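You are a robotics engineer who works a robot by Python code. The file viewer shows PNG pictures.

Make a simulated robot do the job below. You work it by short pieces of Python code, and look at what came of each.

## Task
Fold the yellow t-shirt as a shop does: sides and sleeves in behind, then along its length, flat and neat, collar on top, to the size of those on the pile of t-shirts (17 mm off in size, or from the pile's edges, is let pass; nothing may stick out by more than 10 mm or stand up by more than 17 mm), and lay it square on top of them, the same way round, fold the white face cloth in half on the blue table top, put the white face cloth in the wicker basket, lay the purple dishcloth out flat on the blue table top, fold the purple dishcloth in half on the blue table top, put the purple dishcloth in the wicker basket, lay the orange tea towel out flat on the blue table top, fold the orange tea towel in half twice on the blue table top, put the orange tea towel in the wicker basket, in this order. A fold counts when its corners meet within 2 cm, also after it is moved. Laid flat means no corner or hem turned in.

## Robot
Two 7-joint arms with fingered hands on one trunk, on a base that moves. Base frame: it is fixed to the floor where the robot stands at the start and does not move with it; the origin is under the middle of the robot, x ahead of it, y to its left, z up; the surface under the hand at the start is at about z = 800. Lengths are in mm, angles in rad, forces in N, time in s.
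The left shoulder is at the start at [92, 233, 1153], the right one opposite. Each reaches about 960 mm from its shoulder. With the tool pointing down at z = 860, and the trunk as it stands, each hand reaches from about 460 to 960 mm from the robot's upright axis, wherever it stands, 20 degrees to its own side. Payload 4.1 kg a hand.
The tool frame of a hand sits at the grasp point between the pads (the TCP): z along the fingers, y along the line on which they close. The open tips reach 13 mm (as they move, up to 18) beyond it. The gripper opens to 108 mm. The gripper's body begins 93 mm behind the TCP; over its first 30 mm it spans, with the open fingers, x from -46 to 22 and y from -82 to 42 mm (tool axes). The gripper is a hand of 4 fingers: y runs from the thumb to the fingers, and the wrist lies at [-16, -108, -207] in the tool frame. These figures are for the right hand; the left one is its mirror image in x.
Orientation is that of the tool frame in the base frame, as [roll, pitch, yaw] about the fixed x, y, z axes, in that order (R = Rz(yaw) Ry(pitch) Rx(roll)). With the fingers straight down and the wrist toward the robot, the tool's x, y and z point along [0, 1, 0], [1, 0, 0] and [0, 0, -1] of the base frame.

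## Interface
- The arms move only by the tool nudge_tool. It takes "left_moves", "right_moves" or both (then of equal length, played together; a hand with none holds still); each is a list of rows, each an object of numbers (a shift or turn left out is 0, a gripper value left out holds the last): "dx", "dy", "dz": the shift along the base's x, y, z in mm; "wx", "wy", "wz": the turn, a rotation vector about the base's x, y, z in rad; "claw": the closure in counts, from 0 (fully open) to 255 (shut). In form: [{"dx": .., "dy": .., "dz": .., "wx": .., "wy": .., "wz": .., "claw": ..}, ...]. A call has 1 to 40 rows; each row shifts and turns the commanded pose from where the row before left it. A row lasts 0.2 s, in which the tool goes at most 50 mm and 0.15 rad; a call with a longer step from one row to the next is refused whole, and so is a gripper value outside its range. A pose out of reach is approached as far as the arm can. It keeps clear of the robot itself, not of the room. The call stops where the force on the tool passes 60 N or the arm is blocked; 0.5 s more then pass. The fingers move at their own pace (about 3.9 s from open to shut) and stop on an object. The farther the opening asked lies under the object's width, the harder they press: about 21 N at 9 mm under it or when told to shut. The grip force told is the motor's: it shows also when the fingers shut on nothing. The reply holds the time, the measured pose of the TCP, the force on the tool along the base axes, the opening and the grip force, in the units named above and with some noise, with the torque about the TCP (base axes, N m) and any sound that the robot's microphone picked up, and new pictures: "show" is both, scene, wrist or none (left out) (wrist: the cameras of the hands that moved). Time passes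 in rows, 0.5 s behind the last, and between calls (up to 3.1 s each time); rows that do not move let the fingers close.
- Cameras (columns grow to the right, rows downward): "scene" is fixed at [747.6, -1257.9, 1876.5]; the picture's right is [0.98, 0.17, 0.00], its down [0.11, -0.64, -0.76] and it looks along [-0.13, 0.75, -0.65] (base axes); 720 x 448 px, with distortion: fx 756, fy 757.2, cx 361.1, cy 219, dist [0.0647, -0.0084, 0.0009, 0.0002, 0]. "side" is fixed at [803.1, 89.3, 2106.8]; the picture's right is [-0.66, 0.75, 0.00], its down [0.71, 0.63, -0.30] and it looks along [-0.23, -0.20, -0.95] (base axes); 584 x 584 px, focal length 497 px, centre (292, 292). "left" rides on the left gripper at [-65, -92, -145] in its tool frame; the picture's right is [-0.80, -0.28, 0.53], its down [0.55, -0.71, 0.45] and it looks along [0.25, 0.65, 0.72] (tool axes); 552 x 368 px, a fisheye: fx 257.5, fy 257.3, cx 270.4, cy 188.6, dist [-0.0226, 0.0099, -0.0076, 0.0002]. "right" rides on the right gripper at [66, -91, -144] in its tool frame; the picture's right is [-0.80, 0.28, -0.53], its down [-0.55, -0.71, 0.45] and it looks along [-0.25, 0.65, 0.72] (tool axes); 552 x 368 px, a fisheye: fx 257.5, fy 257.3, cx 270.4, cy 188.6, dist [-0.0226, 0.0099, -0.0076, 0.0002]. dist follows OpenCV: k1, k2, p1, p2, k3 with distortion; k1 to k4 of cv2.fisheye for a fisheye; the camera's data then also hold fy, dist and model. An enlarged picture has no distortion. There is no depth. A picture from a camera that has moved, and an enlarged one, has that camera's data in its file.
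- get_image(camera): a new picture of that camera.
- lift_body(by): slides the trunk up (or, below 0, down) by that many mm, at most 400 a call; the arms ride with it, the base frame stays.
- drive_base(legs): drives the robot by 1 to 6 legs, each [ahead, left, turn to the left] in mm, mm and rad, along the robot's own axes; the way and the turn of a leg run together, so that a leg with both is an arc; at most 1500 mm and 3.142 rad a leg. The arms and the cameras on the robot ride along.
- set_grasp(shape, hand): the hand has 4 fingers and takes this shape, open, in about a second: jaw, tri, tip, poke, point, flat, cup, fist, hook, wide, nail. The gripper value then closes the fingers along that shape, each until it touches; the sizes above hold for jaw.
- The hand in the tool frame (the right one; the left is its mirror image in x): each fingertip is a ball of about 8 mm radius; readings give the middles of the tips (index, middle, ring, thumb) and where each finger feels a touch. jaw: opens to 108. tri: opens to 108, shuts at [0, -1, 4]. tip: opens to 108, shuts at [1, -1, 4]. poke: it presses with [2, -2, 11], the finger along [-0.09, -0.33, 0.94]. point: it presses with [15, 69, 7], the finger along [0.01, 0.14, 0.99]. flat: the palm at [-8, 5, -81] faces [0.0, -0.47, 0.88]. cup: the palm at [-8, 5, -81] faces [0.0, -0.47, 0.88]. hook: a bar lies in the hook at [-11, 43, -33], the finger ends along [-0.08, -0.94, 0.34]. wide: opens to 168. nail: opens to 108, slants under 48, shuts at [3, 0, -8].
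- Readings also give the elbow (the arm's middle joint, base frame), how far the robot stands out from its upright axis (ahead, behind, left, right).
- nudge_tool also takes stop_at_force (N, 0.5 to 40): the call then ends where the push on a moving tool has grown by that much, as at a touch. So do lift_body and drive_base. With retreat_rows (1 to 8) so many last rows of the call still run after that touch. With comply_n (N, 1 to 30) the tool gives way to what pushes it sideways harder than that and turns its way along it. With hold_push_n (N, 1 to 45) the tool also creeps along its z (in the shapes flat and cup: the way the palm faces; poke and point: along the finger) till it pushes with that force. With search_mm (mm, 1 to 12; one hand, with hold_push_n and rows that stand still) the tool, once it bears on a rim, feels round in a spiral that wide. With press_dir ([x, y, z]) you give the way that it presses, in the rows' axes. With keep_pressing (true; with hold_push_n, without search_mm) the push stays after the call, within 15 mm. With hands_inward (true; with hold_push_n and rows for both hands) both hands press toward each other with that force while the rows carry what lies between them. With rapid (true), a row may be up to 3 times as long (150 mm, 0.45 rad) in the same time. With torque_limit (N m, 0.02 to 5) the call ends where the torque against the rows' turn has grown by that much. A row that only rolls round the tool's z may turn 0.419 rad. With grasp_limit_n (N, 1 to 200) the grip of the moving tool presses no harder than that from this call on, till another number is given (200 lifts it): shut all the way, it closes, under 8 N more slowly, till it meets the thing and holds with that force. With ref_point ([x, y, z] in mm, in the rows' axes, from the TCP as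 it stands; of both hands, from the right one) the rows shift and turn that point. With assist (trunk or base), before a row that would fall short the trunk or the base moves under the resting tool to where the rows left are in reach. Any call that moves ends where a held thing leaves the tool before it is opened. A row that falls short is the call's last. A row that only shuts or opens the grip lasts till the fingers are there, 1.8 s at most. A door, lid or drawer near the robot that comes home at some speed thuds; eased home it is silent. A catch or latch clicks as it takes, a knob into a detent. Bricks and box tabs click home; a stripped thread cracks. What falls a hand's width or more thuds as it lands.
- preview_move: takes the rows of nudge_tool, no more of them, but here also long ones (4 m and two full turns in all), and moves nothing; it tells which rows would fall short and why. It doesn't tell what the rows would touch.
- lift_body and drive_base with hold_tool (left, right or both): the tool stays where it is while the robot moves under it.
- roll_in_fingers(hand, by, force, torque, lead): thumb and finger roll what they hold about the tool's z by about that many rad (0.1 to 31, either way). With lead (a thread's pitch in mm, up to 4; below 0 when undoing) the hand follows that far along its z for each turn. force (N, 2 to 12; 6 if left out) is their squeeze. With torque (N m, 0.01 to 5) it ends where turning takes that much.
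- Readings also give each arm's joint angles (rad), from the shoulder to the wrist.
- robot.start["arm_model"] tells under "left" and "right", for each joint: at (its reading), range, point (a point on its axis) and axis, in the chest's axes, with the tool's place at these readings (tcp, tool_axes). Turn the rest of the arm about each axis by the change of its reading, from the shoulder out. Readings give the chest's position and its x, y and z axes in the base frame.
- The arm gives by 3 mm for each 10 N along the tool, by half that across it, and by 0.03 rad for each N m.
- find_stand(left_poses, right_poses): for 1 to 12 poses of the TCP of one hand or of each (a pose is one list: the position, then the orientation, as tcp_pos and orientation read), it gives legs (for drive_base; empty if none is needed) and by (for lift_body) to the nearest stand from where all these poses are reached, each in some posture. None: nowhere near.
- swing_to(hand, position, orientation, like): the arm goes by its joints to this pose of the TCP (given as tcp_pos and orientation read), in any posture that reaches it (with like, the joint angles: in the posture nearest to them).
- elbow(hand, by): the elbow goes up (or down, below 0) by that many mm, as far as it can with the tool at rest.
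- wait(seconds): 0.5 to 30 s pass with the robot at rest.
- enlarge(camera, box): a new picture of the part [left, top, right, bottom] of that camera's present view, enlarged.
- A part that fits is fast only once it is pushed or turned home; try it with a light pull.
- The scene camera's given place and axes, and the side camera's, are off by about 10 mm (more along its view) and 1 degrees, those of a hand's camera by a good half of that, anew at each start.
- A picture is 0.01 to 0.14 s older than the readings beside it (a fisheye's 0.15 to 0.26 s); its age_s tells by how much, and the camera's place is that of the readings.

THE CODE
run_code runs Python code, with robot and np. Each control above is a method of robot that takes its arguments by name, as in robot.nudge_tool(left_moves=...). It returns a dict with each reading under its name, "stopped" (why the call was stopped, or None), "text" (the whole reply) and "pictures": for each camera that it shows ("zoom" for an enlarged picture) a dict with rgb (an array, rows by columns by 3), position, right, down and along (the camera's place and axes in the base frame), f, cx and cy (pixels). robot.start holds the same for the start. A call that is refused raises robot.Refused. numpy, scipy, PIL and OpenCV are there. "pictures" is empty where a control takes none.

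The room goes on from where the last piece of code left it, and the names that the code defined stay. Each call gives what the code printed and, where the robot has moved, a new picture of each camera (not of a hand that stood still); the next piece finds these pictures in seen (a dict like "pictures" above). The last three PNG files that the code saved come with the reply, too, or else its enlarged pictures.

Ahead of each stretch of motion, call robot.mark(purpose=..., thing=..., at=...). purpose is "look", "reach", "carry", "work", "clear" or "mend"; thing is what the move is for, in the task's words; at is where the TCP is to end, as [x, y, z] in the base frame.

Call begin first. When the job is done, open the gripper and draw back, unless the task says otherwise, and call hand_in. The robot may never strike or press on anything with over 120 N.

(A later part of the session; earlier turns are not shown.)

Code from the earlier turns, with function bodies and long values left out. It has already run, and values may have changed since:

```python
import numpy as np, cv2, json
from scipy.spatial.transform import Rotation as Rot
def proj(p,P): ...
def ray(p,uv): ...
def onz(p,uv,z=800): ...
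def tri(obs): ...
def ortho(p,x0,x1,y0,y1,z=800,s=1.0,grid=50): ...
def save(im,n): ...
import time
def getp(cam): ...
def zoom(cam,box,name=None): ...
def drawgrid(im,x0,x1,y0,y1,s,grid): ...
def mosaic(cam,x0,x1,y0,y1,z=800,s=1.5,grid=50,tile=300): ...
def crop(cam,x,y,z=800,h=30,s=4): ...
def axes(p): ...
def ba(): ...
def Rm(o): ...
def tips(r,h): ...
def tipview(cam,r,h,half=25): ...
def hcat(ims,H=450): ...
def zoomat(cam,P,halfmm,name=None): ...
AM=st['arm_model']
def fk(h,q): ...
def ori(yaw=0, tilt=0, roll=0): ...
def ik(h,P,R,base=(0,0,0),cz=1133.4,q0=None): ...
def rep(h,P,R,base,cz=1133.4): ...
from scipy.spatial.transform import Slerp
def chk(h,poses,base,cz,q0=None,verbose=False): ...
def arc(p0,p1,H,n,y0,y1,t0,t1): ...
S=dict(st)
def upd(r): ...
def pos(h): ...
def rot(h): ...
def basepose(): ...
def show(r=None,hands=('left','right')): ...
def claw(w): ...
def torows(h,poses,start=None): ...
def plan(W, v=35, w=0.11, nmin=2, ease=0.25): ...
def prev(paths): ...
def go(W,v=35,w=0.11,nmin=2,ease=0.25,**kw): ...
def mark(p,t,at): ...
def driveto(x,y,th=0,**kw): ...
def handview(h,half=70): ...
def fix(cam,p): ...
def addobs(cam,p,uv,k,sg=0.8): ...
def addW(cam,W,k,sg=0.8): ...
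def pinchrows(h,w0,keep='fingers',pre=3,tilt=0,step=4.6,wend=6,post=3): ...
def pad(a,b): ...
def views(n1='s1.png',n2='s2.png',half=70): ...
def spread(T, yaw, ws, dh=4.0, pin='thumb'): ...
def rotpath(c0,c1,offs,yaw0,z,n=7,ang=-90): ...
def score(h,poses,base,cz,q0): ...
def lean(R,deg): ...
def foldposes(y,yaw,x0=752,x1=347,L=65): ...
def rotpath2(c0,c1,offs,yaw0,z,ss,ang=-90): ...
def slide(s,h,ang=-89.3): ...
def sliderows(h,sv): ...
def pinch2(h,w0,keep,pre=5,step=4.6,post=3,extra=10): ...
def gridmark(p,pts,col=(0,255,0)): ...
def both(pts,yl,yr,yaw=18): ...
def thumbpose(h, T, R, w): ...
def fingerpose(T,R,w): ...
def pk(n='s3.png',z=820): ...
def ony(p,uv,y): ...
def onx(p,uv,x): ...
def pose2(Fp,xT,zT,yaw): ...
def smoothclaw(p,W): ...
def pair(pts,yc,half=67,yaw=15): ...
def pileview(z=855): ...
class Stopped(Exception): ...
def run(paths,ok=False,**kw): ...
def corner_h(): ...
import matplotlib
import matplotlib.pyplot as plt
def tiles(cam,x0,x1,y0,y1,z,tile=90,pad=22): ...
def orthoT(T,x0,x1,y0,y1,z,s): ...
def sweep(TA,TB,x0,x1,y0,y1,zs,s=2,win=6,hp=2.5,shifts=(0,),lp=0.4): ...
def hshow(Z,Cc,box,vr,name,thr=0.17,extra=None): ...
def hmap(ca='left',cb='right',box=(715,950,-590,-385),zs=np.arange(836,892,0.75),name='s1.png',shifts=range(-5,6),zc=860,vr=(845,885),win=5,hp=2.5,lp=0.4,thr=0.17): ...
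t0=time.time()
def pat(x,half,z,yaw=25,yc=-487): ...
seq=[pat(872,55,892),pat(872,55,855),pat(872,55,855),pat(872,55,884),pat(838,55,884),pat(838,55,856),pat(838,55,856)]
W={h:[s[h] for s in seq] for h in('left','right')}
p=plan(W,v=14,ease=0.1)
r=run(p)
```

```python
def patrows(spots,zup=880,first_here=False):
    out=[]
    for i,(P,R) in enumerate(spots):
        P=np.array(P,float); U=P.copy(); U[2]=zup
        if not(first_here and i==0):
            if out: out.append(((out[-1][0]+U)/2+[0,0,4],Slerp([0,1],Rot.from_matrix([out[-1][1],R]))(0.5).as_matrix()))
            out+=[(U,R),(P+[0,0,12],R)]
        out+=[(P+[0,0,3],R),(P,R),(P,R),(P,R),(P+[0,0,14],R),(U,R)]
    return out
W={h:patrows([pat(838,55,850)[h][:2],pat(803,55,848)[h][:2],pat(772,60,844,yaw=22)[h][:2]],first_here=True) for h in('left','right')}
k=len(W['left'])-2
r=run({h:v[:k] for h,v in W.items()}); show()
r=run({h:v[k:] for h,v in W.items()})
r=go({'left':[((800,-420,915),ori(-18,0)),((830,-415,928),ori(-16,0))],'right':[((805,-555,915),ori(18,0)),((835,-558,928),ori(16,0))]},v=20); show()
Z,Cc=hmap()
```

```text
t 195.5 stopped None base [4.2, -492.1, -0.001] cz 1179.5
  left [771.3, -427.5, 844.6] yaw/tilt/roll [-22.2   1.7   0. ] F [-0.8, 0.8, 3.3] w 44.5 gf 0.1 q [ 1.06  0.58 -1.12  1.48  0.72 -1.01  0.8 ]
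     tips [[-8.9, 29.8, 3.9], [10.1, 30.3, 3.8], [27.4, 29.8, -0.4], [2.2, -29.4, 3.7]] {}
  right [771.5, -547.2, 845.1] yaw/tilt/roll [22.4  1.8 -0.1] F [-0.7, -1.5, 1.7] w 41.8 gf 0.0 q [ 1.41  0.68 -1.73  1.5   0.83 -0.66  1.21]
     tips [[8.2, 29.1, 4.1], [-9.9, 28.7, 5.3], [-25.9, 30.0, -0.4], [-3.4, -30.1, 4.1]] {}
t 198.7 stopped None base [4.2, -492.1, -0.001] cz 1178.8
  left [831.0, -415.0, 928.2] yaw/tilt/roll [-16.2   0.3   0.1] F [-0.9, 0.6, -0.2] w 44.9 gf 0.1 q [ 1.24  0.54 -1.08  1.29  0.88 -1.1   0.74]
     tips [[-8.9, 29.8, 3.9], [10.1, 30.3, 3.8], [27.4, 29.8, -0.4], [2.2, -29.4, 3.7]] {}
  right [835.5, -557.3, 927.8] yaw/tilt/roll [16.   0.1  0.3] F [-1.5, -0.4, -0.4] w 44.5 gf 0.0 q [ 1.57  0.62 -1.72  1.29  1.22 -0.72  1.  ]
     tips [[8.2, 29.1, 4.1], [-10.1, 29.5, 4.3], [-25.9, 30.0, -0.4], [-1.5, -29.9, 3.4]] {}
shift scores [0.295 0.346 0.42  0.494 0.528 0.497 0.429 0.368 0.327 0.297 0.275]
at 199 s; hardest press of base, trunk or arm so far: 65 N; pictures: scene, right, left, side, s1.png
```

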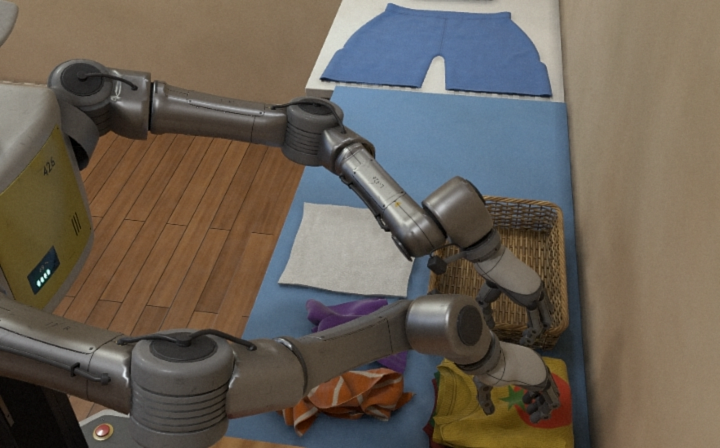

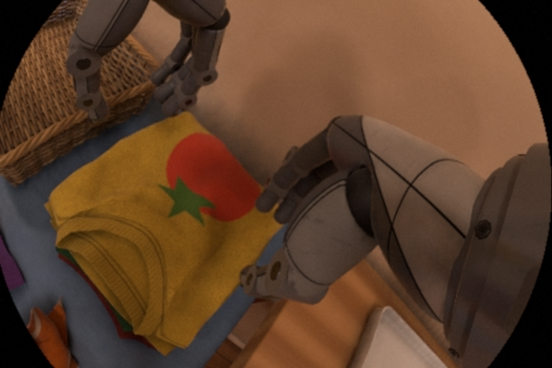

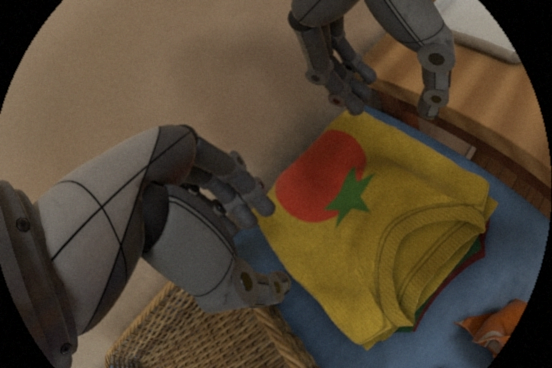

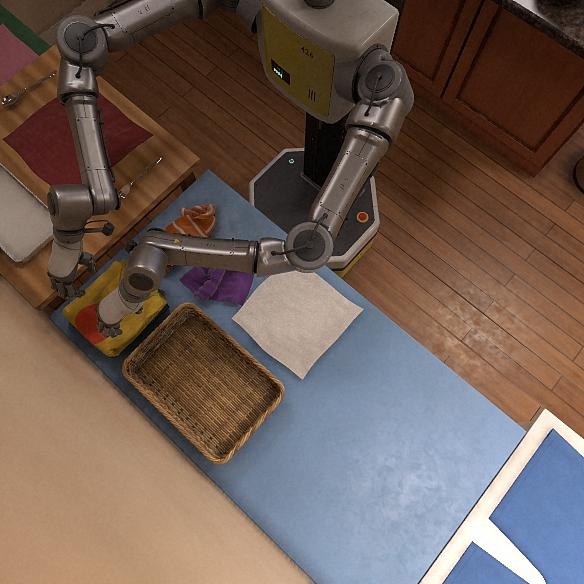

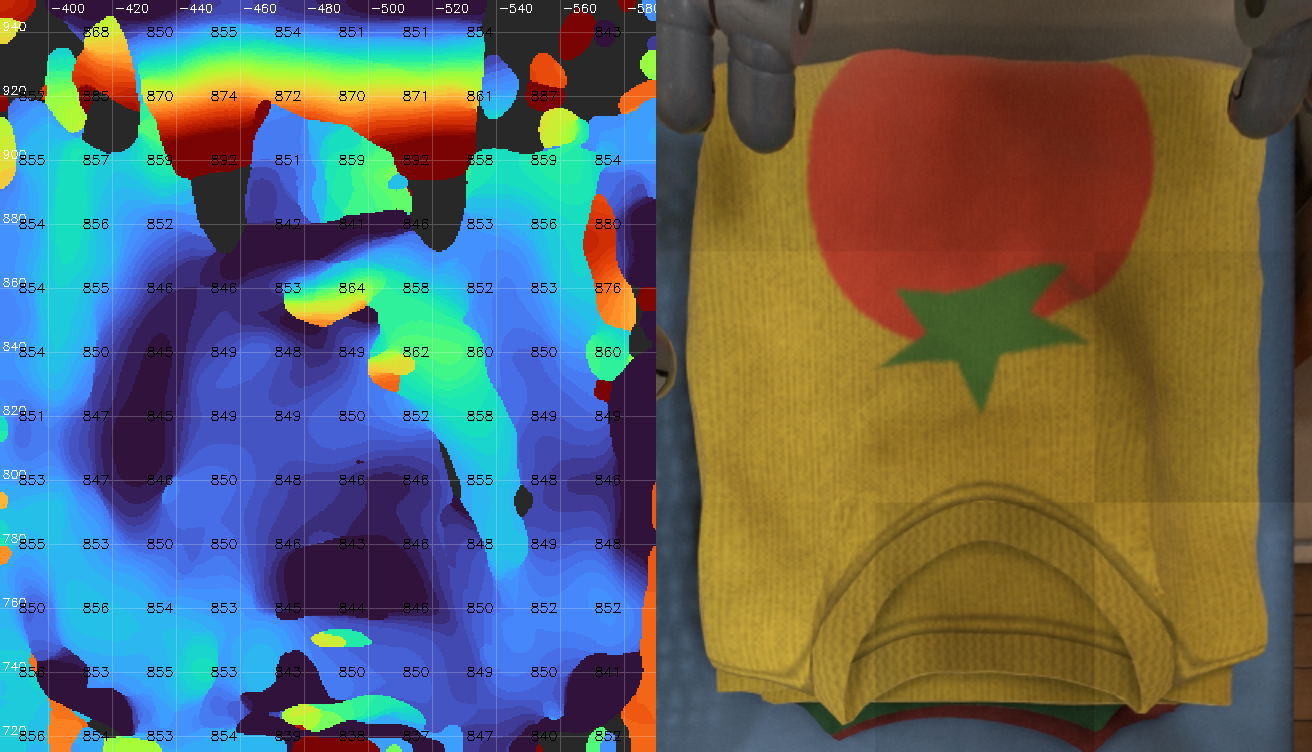

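```python
mark('work','yellow t-shirt',[880,-500,849])
r=go({'left':[((760,-370,965),ori(-12,0)),((680,-280,975),ori(-8,0))],'right':[((855,-545,915),ori(14,0),claw(60)),((880,-501,884),ori(10,1))]},v=28)
W={'right':patrows([((880,-501,849),ori(10,1,3)),((884,-462,849),ori(3,-2,3))],zup=882,first_here=True)}
W['right']=[((880,-501,863),ori(10,1,3))]+W['right']
k=len(W['right'])-2
r=run({'right':W['right'][:k]}); show()
mark('clear','yellow t-shirt',[680,-620,985])
r=go({'right':[((884,-462,885),ori(3,0)),((820,-520,950),ori(6,0)),((680,-620,985),ori(8,0))]},v=30); show()
pileview(852)
Z,Cc=hmap('side','scene',name='s1.png',hp=4,lp=0.7,win=7,thr=0.14,zc=852)
```

```text
t 204.4 stopped None base [4.2, -492.2, -0.001] cz 1178.1
  left [679.8, -279.4, 974.2] yaw/tilt/roll [-7.8 -0.  -0.1] F [0.2, 0.1, 0.5] w 45.2 gf 0.1 q [ 1.02  1.02 -0.95  2.04  0.86 -1.34  1.06]
     tips [[-8.9, 29.8, 3.9], [10.1, 30.3, 3.8], [27.4, 29.8, -0.4], [2.2, -29.4, 3.7]] {}
  right [884.8, -462.5, 882.4] yaw/tilt/roll [ 3.  -1.8  3.1] F [0.3, -1.8, 0.4] w 59.8 gf 0.1 q [ 1.54  0.04 -1.72  0.38  1.56 -0.78  0.75]
     tips [[7.8, 37.9, 3.8], [-9.7, 36.7, 4.1], [-27.0, 37.5, -0.1], [-4.1, -38.3, 3.5]] {}
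t 208.4 stopped None base [4.2, -492.1, -0.001] cz 1179.2
  left [679.8, -280.2, 974.4] yaw/tilt/roll [-7.8 -0.  -0.1] F [-0.6, 0.8, 0.3] w 45.2 gf 0.0 q [ 1.02  1.02 -0.95  2.03  0.86 -1.34  1.06]
     tips [[-8.9, 29.8, 3.9], [10.1, 30.3, 3.8], [27.4, 29.8, -0.4], [2.2, -29.4, 3.7]] {}
  right [677.6, -620.7, 985.2] yaw/tilt/roll [ 7.7  0.4 -0.1] F [1.0, -2.0, -0.7] w 59.8 gf 0.0 q [ 1.75  1.02 -1.88  2.04  0.92 -0.91  1.59]
     tips [[7.8, 37.9, 3.8], [-9.7, 36.7, 4.1], [-27.0, 37.5, -0.1], [-4.1, -38.3, 3.5]] {}
shift scores [0.289 0.301 0.316 0.336 0.361 0.385 0.399 0.395 0.374 0.347 0.322]
at 208 s; hardest press of base, trunk or arm so far: 65 N; pictures: scene, right, left, side, s3.png, s1.png
```

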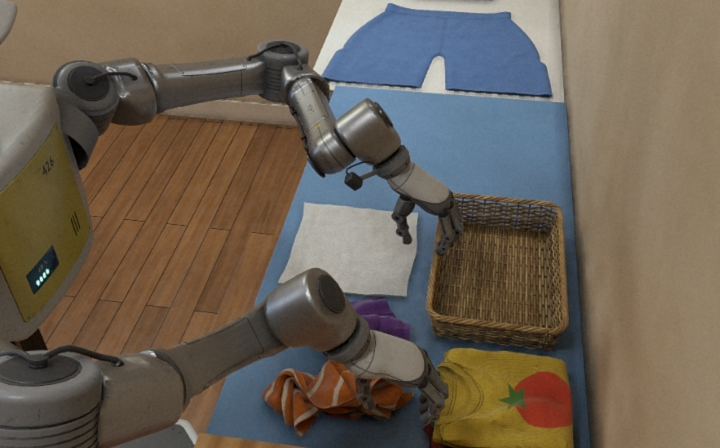

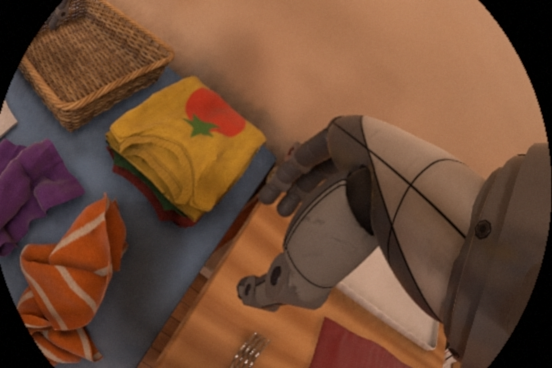

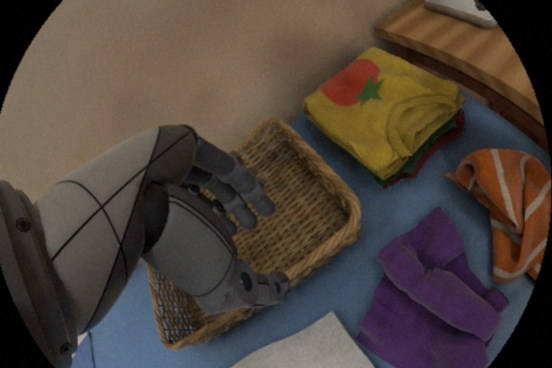

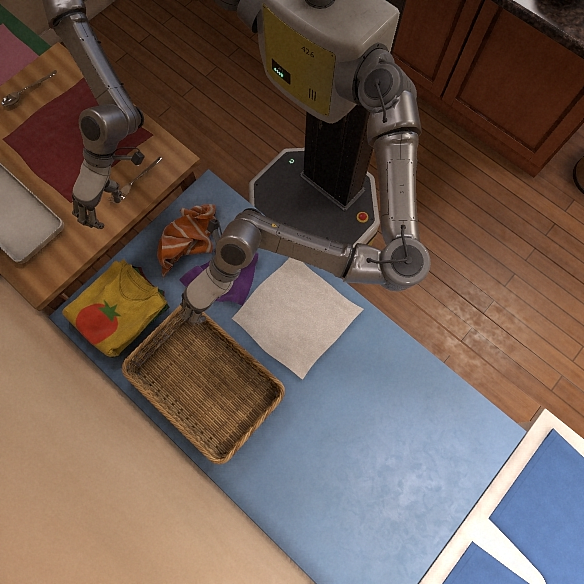

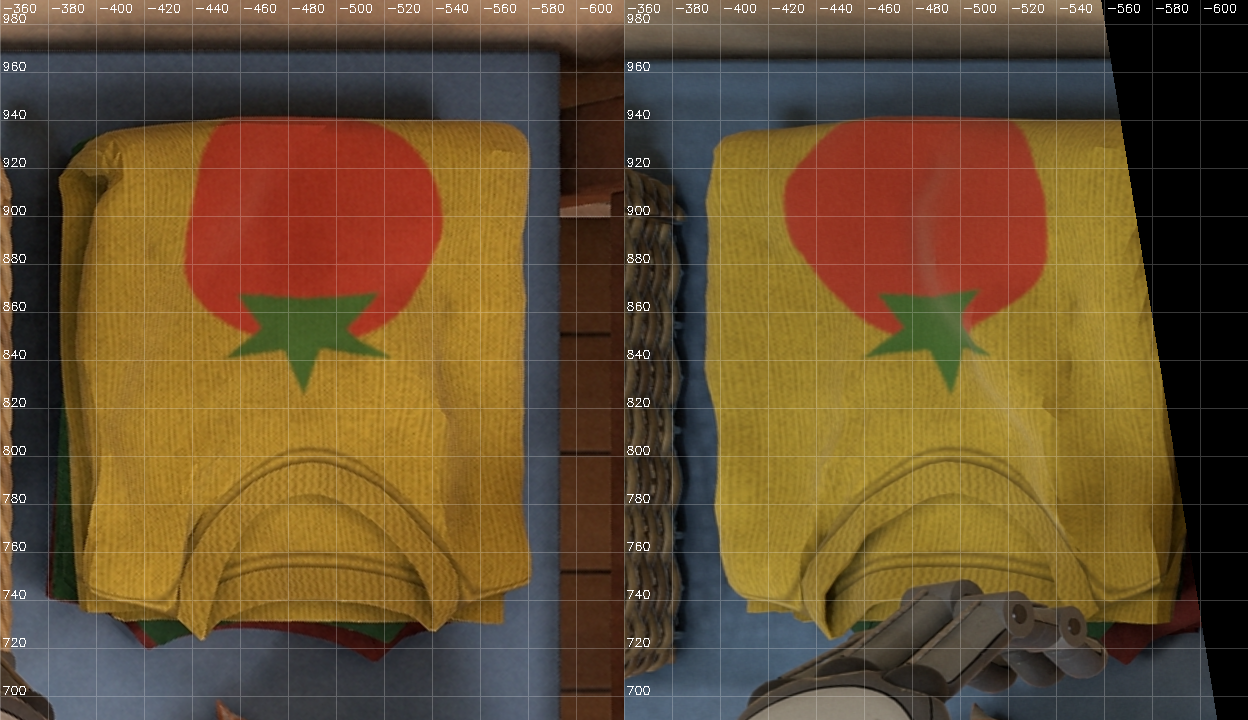

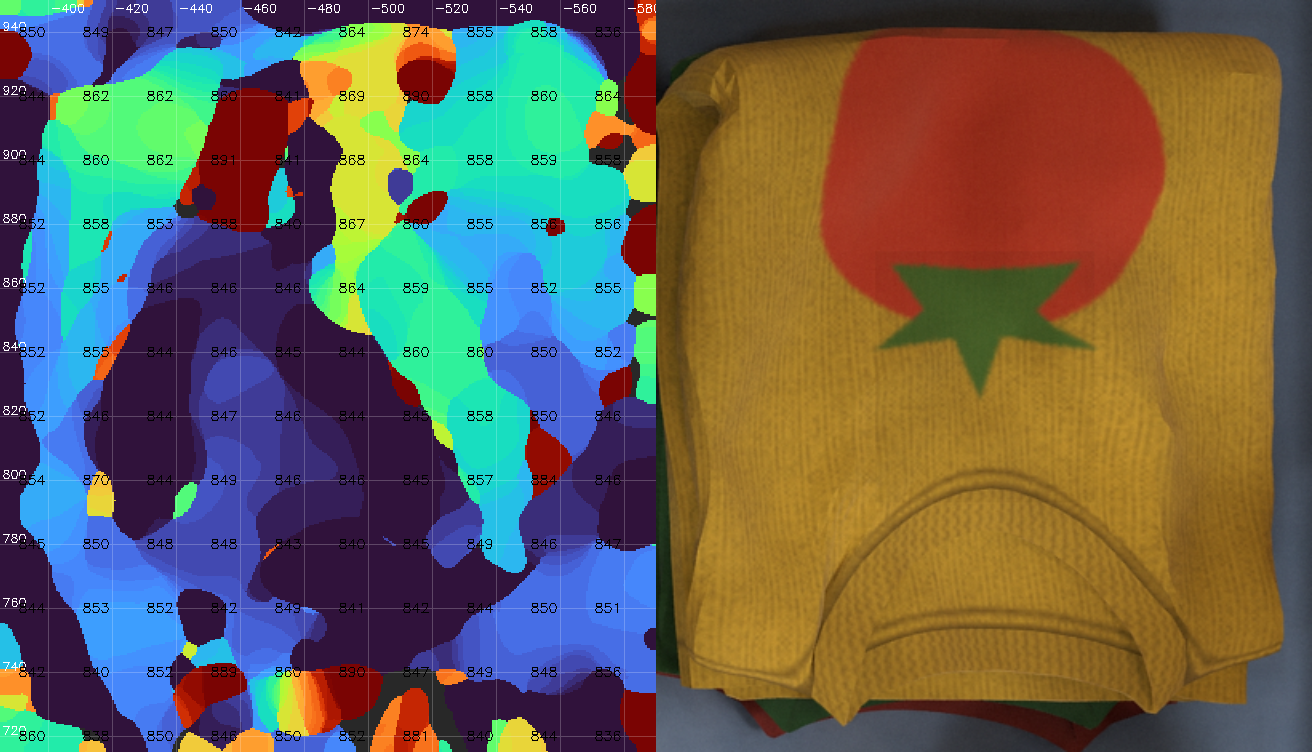

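```python
import inspect
show()
im=mosaic('side',330,1000,-660,520,z=800,s=1.2,grid=50)
save(im,'m_side.png')
im2=mosaic('scene',330,1000,-660,520,z=800,s=1.2,grid=50)
save(im2,'m_scene.png')
```

```text
t 208.4 stopped None base [4.2, -492.1, -0.001] cz 1179.2
  left [679.8, -280.2, 974.4] yaw/tilt/roll [-7.8 -0.  -0.1] F [-0.6, 0.8, 0.3] w 45.2 gf 0.0 q [ 1.02  1.02 -0.95  2.03  0.86 -1.34  1.06]
     tips [[-8.9, 29.8, 3.9], [10.1, 30.3, 3.8], [27.4, 29.8, -0.4], [2.2, -29.4, 3.7]] {}
  right [677.6, -620.7, 985.2] yaw/tilt/roll [ 7.7  0.4 -0.1] F [1.0, -2.0, -0.7] w 59.8 gf 0.0 q [ 1.75  1.02 -1.88  2.04  0.92 -0.91  1.59]
     tips [[7.8, 37.9, 3.8], [-9.7, 36.7, 4.1], [-27.0, 37.5, -0.1], [-4.1, -38.3, 3.5]] {}
at 208 s; hardest press of base, trunk or arm so far: 65 N; pictures: m_side.png, m_scene.png
```

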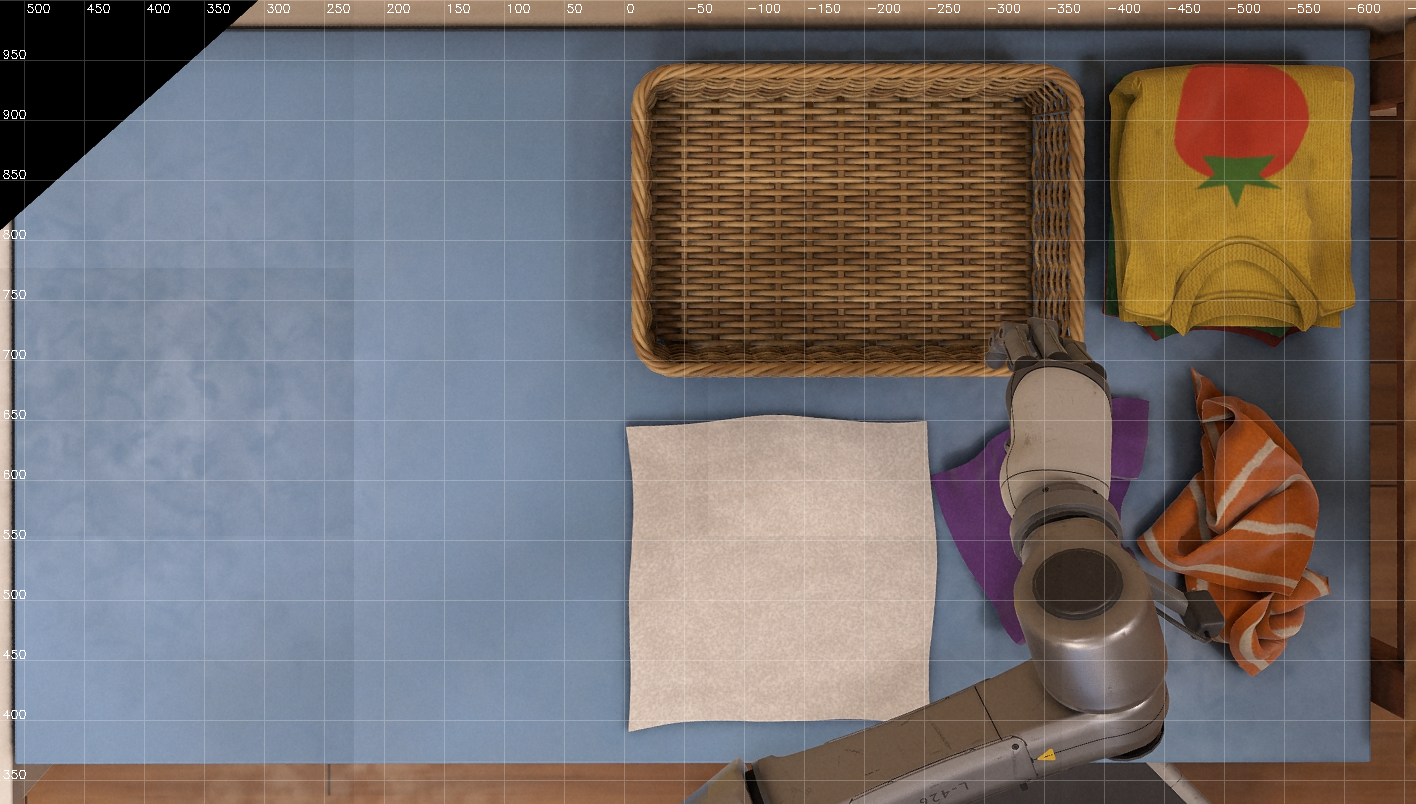

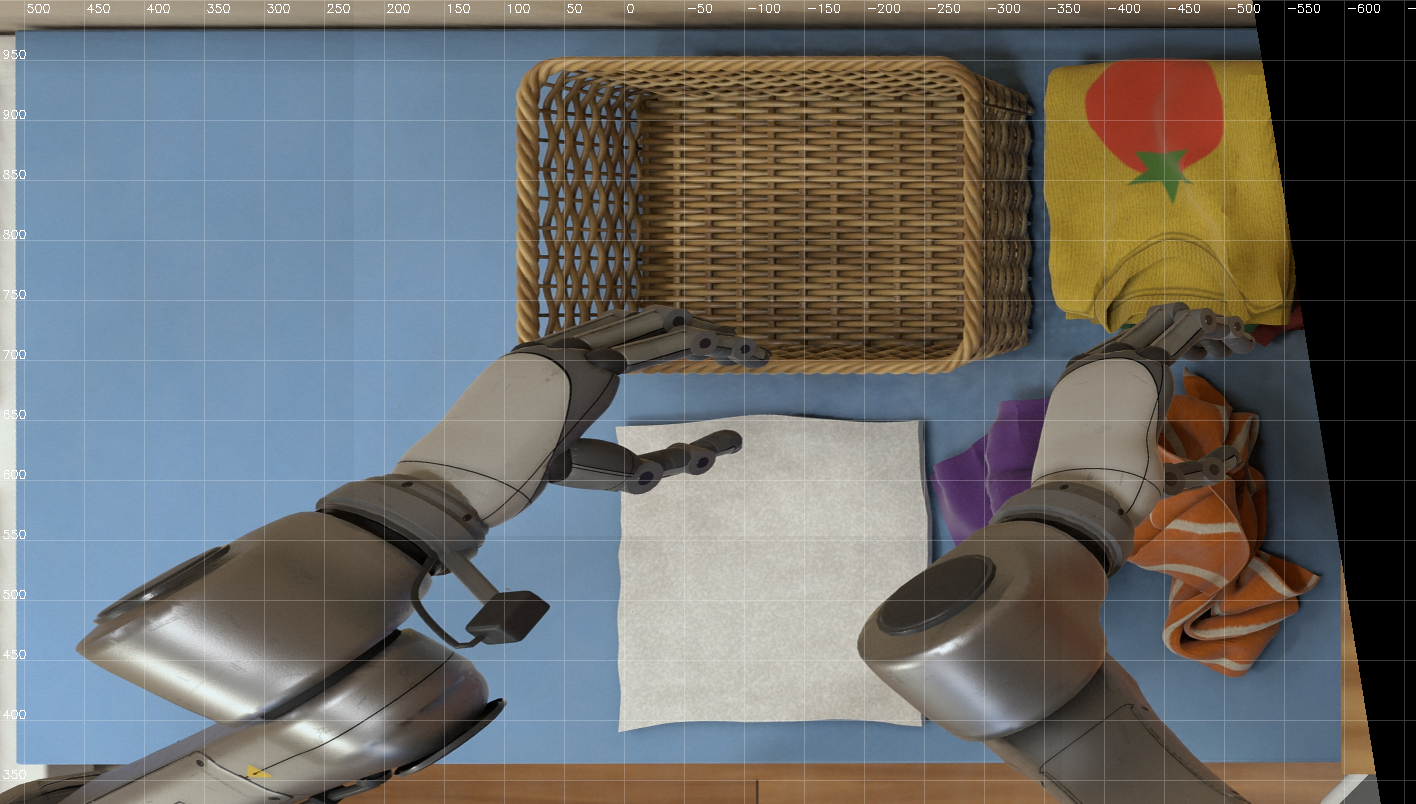

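```python
a=zoomat('left',[830,-490,850],170,'zl.png')
b=zoomat('right',[830,-490,850],170,'zr.png')
c=zoomat('scene',[830,-490,850],150,'zs.png')
```

```text
at 208 s; hardest press of base, trunk or arm so far: 65 N; pictures: zl.png, zr.png, zs.png
```

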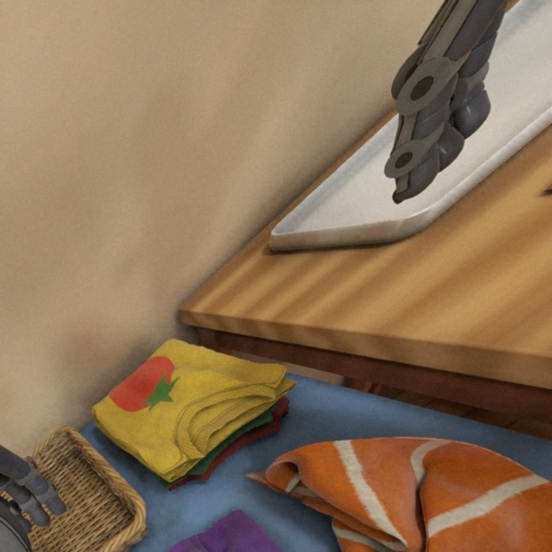

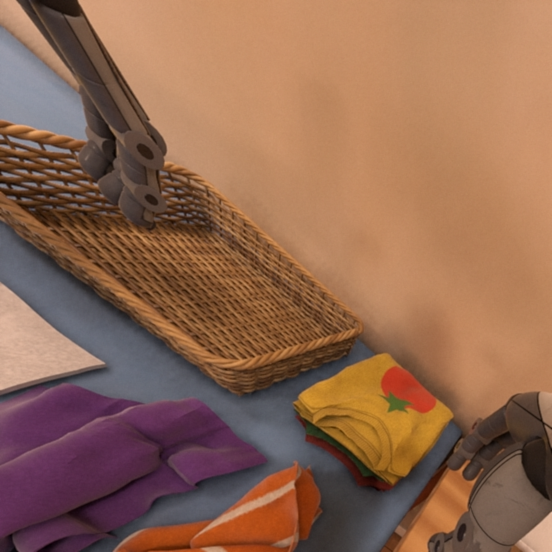

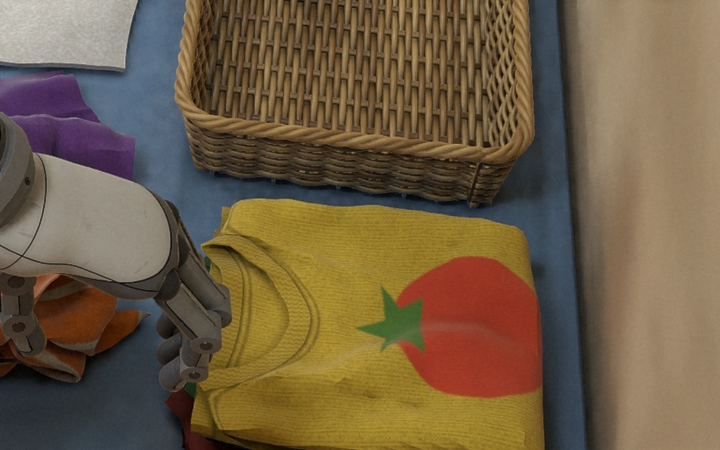

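```python
def zc(cam,P,halfpx):
    b=getp(cam); c=proj(b,np.array(P,float)); H,W=b['rgb'].shape[:2]
    hx=halfpx*W/H
    l=np.clip(c[0]-hx,0,W-2*hx); t=np.clip(c[1]-halfpx,0,H-2*halfpx)
    return zoom(cam,[l,t,l+2*hx,t+2*halfpx])
pl=zc('left',[830,-490,850],40); pr=zc('right',[830,-490,850],40)
save(hcat([cv2.resize(pl['rgb'],None,fx=1.4,fy=1.4),cv2.resize(pr['rgb'],None,fx=1.4,fy=1.4)]),'s1.png')
Z,Cc=hmap('side','scene',name='s2.png',zs=np.arange(836,885,0.75),zc=855,vr=(840,875))
pileview(857)
```

```text
shift scores [0.234 0.241 0.254 0.268 0.286 0.311 0.333 0.325 0.293 0.265 0.247]
at 208 s; hardest press of base, trunk or arm so far: 65 N; pictures: s1.png, s2.png, s3.png
```

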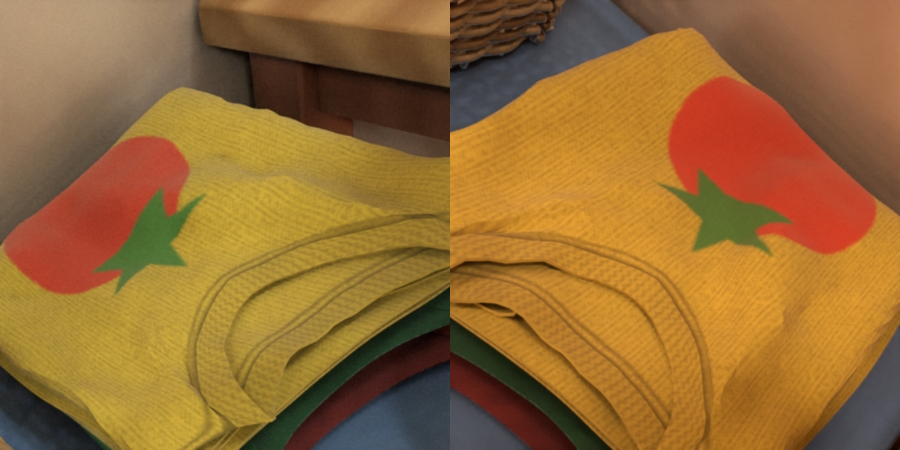

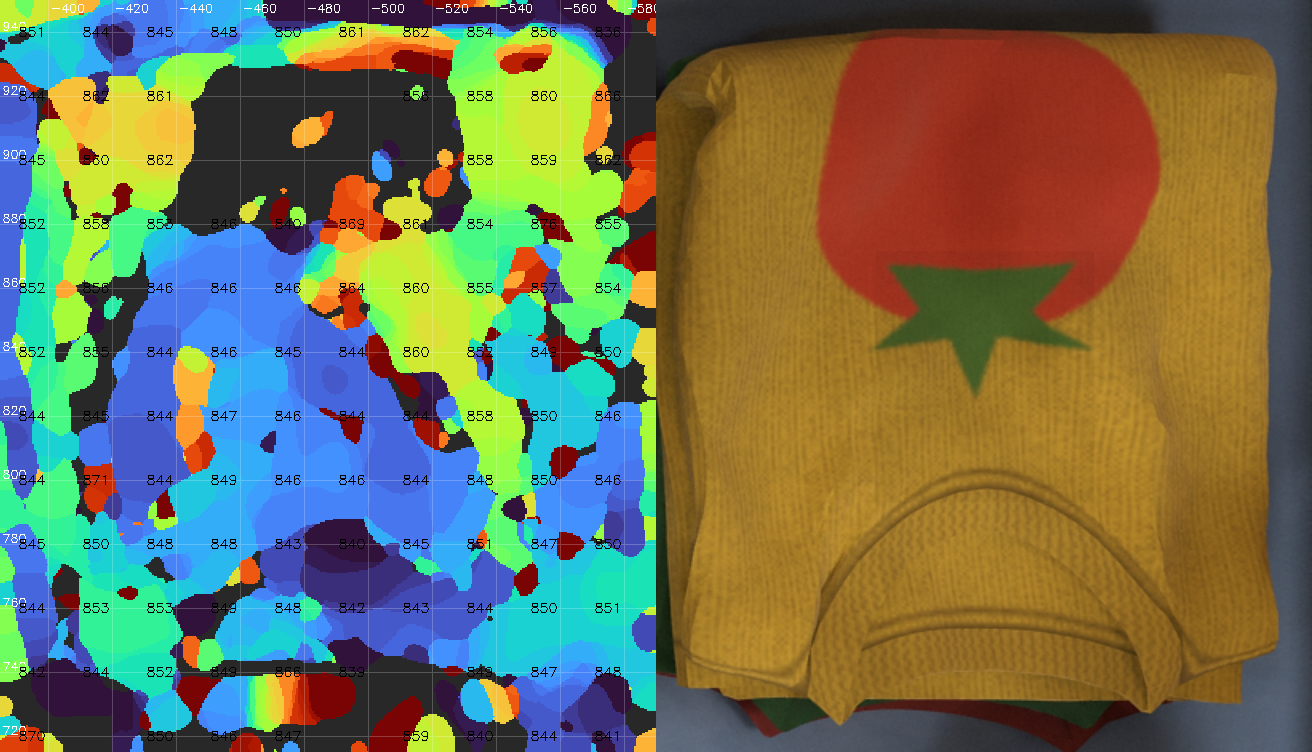

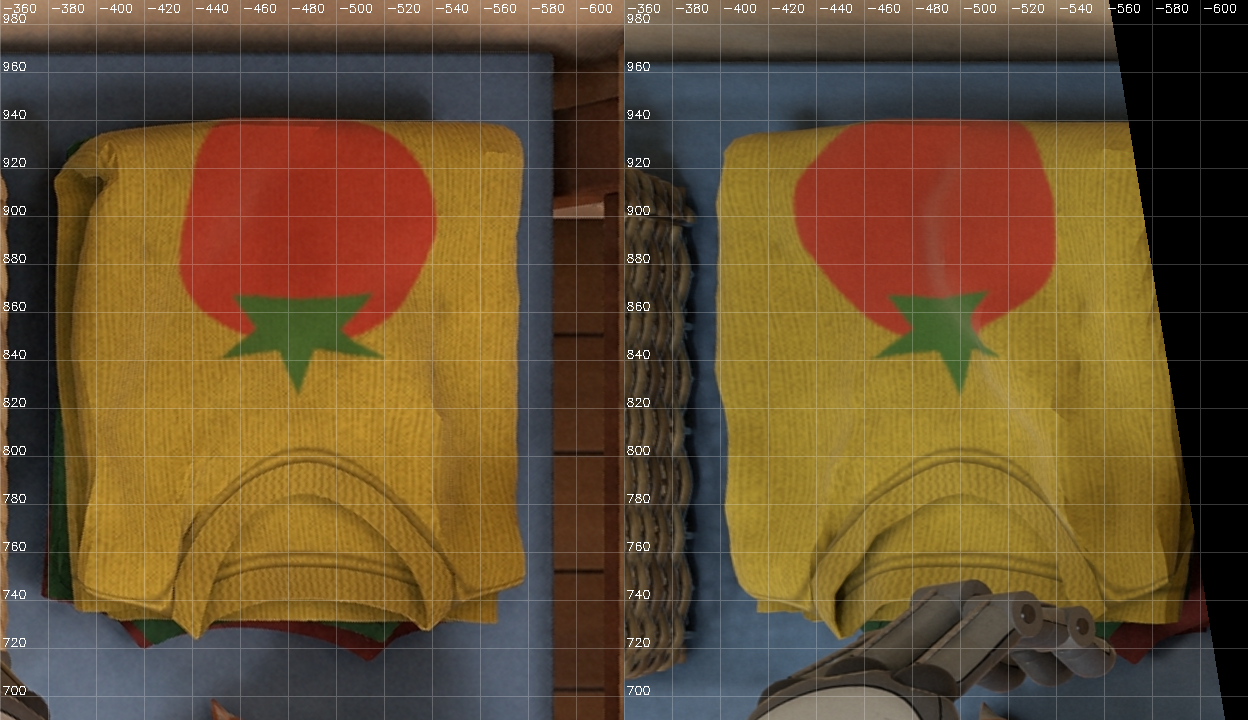

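```python
Z1,C1=hmap('left','right',name='s1.png',zs=np.arange(836,885,0.75),zc=855,vr=(840,875),win=7,hp=4,lp=0.8)
Z2,C2=hmap('side','right',name='s2.png',zs=np.arange(836,885,0.75),zc=855,vr=(840,875),win=7,hp=4,lp=0.8)
Z3,C3=hmap('side','left',name='s3.png',zs=np.arange(836,885,0.75),zc=855,vr=(840,875),win=7,hp=4,lp=0.8)
```

```text
shift scores [0.392 0.429 0.463 0.485 0.492 0.479 0.448 0.409 0.373 0.343 0.32 ]
shift scores [0.382 0.396 0.411 0.424 0.434 0.437 0.432 0.421 0.406 0.389 0.372]
shift scores [0.469 0.475 0.479 0.482 0.485 0.487 0.487 0.486 0.483 0.48  0.476]
at 208 s; hardest press of base, trunk or arm so far: 65 N; pictures: s1.png, s2.png, s3.png
```

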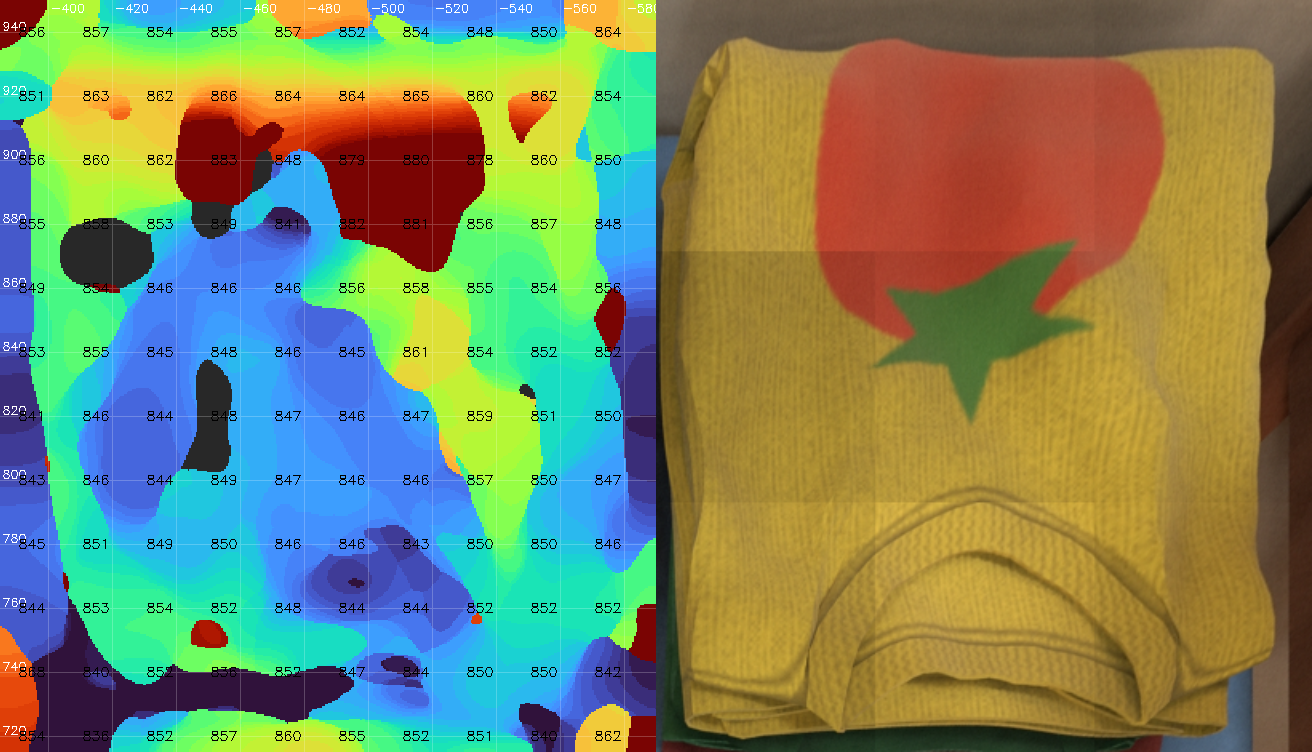

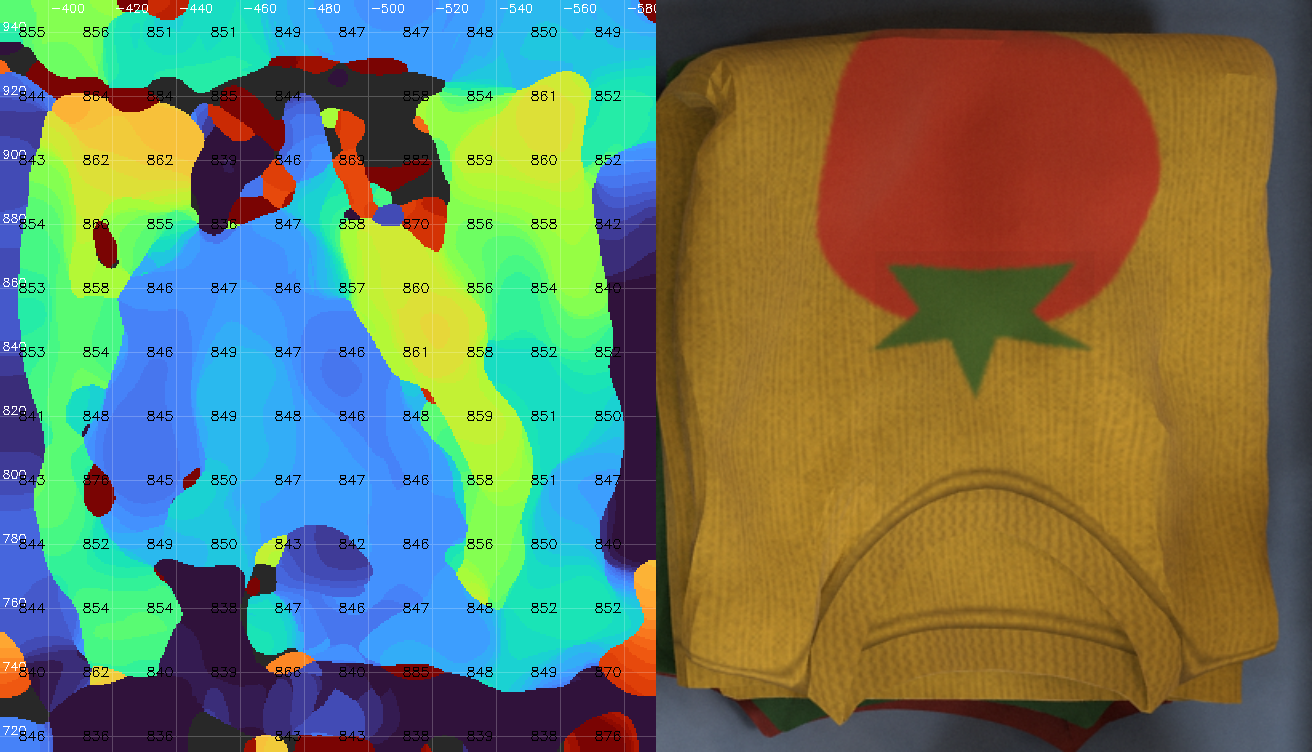

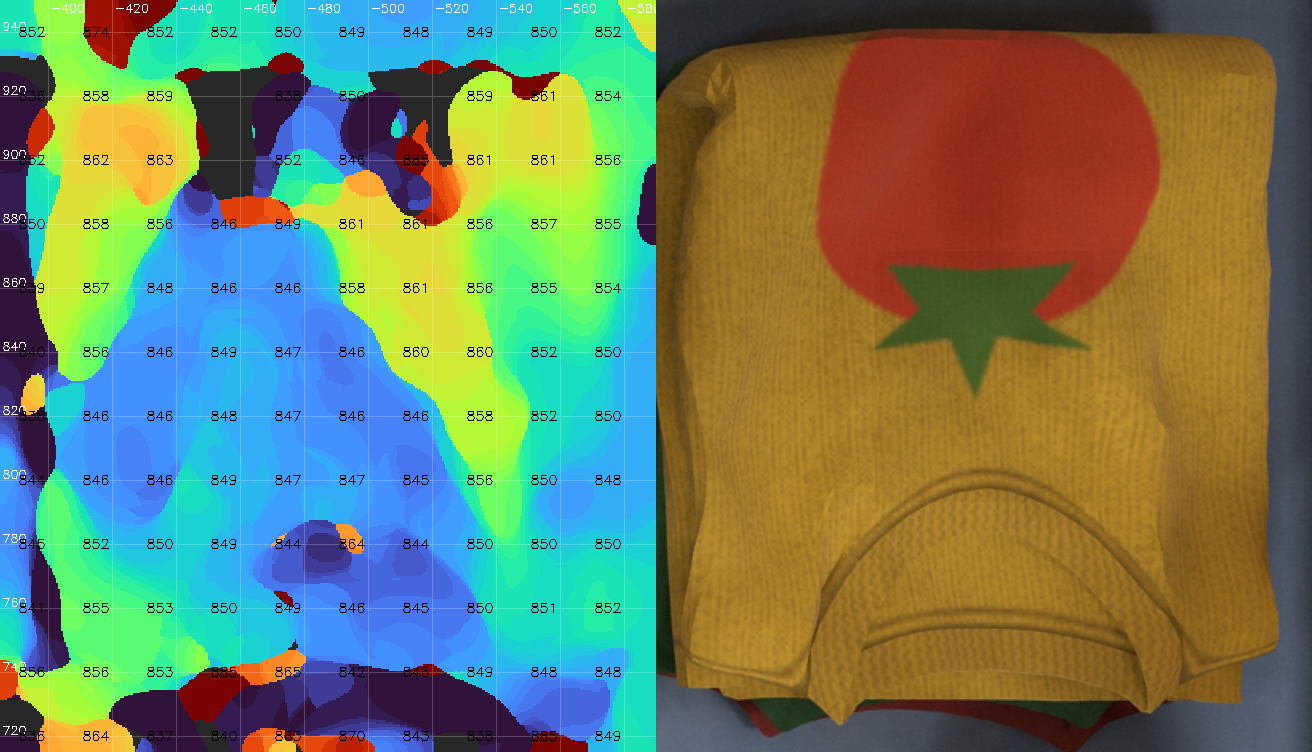

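```python
save(mosaic('side',340,720,-330,60,z=803,s=2.6,grid=20),'s1.png')
print(robot.start['arm_model']['left'].keys() if isinstance(robot.start['arm_model']['left'],dict) else robot.start['arm_model']['left'])
ql=np.array(S['left']['joints']) if 'left' in S and isinstance(S['left'],dict) and 'joints' in S['left'] else None
print([k for k in S.keys()])
```

```text
dict_keys(['at', 'range', 'point', 'axis', 'slides', 'tcp', 'tool_axes'])
['stopped', 'text', 'clock', 'left_tcp_pos', 'left_orientation', 'left_contact_force', 'left_wrist_torque', 'left_grip_width', 'left_gripper_force', 'left_shape', 'left_fingertips', 'left_joint angles', 'left_elbow', 'right_tcp_pos', 'right_orientation', 'right_contact_force', 'right_wrist_torque', 'right_grip_width', 'right_gripper_force', 'right_shape', 'right_fingertips', 'right_joint angles', 'right_elbow', 'trunk travel left (down, up)', 'robot x, y, heading', 'stands out', 'chest position', 'chest axes', 'pictures', 'arm_model', "left joints allow a turn about the tool's z of", "right joints allow a turn about the tool's z of", 'left_mean force', 'right_mean force', 'stopped in row 7 (right hand)', 'the right forearm leant on something, up to 15 N', 'the right forearm leant on something, up to 67 N', 'hardest press of base, trunk or arm so far', 'stops so far', 'stopped in row 3 (right hand)', 'the right forearm leant on something, up to 65 N', 'stopped in row 4 (right hand)', 'the right forearm leant on something, up to 29 N', 'right hand out of reach, approached as far as the arm can']
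at 208 s; hardest press of base, trunk or arm so far: 65 N; pictures: s1.png
```

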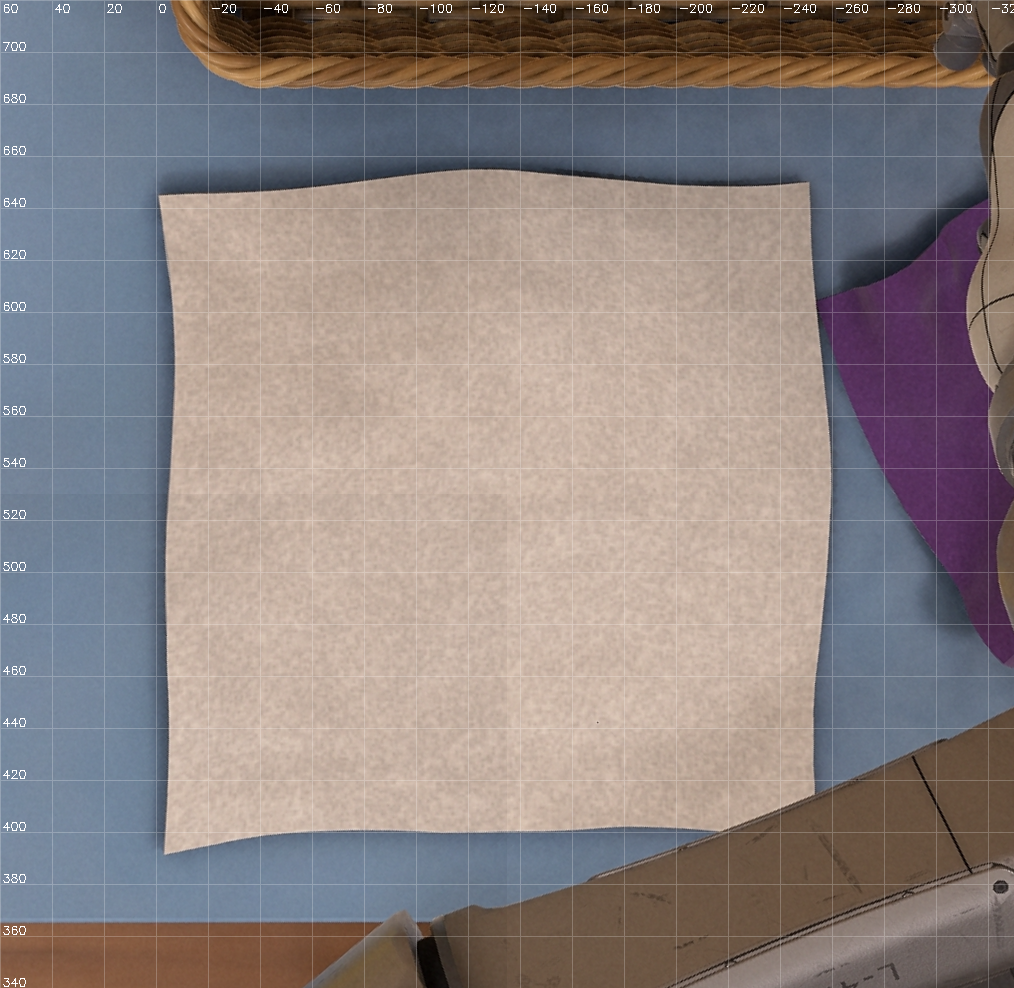

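```python
print(AM['left']['range'])
def seqposes(y,yaw,t0=45,t1=-15):
    R=ori(yaw,t0)
    a=fingerpose([419,y,811],R,70); b=fingerpose([366,y,811],R,30); c=fingerpose([366,y,811],R,0)
    return [(a[0],R),(b[0],R),(c[0],R),(np.array([410,y,880]),ori(yaw,30)),(np.array([470,y,920]),ori(yaw,10)),(np.array([530,y,870]),ori(yaw,t1/2)),(np.array([575,y,822]),ori(yaw,t1)),(np.array([600,y,820]),ori(yaw,0))]
ql=np.array(S['left_joint angles']); qr=np.array(S['right_joint angles'])
for bx in (-90,-130,-170,-210):
    for cz in (1100,1140,1180,1230):
        print(bx,cz,[ (t0,score('left',seqposes(-26,0,t0),(bx,-128,0),cz,ql)) for t0 in (35,45)])
```

```text
[[-1.15192, 2.96706], [-0.40143, 2.56563], [-2.56563, 2.56563], [0.03491, 2.51327], [-2.86234, 2.86234], [-2.00713, 2.00713], [-3.00197, 3.00197]]
-90 1100 [(35, (np.float64(0.05), 4)), (45, (np.float64(0.05), 4))]
-90 1140 [(35, (np.float64(0.05), 0)), (45, (np.float64(0.05), 0))]
-90 1180 [(35, (np.float64(0.14), 0)), (45, (np.float64(0.14), 0))]
-90 1230 [(35, (np.float64(0.27), 0)), (45, (np.float64(0.28), 0))]
-130 1100 [(35, (np.float64(0.05), 0)), (45, (np.float64(0.05), 0))]
-130 1140 [(35, (np.float64(0.11), 0)), (45, (np.float64(0.11), 0))]
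-130 1180 [(35, (np.float64(0.22), 0)), (45, (np.float64(0.22), 0))]
-130 1230 [(35, (np.float64(0.35), 0)), (45, (np.float64(0.35), 0))]
-170 1100 [(35, (np.float64(0.1), 0)), (45, (np.float64(0.1), 0))]
-170 1140 [(35, (np.float64(0.19), 0)), (45, (np.float64(0.19), 0))]
-170 1180 [(35, (np.float64(0.29), 0)), (45, (np.float64(0.29), 0))]
-170 1230 [(35, (np.float64(0.42), 0)), (45, (np.float64(0.42), 0))]
-210 1100 [(35, (np.float64(0.2), 0)), (45, (np.float64(0.2), 0))]
-210 1140 [(35, (np.float64(0.29), 0)), (45, (np.float64(0.28), 0))]
-210 1180 [(35, (np.float64(0.38), 0)), (45, (np.float64(0.38), 0))]
-210 1230 [(35, (np.float64(0.49), 0)), (45, (np.float64(0.49), 0))]
at 208 s; hardest press of base, trunk or arm so far: 65 N; pictures: none, as the robot has not moved
```

```python
p=getp('side'); im=p['rgb'].copy()
im=cv2.resize(im,None,fx=1.7,fy=1.7)
for bx,by in [(-170,-128),(-170,250)]:
    c=np.array([[bx-290,by-260,0],[bx+290,by-260,0],[bx+290,by+260,0],[bx-290,by+260,0]],float)
    cv2.polylines(im,[(proj(p,c)*1.7).astype(np.int32)],True,(0,255,0),1)
save(im,'s1.png'); save(cv2.resize(getp('scene')['rgb'],None,fx=1.6,fy=1.6),'s2.png')
print(S['stands out'])
```

```text
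[750.0, 290.0, 580.0, 520.0]
at 208 s; hardest press of base, trunk or arm so far: 65 N; pictures: s1.png, s2.png
```

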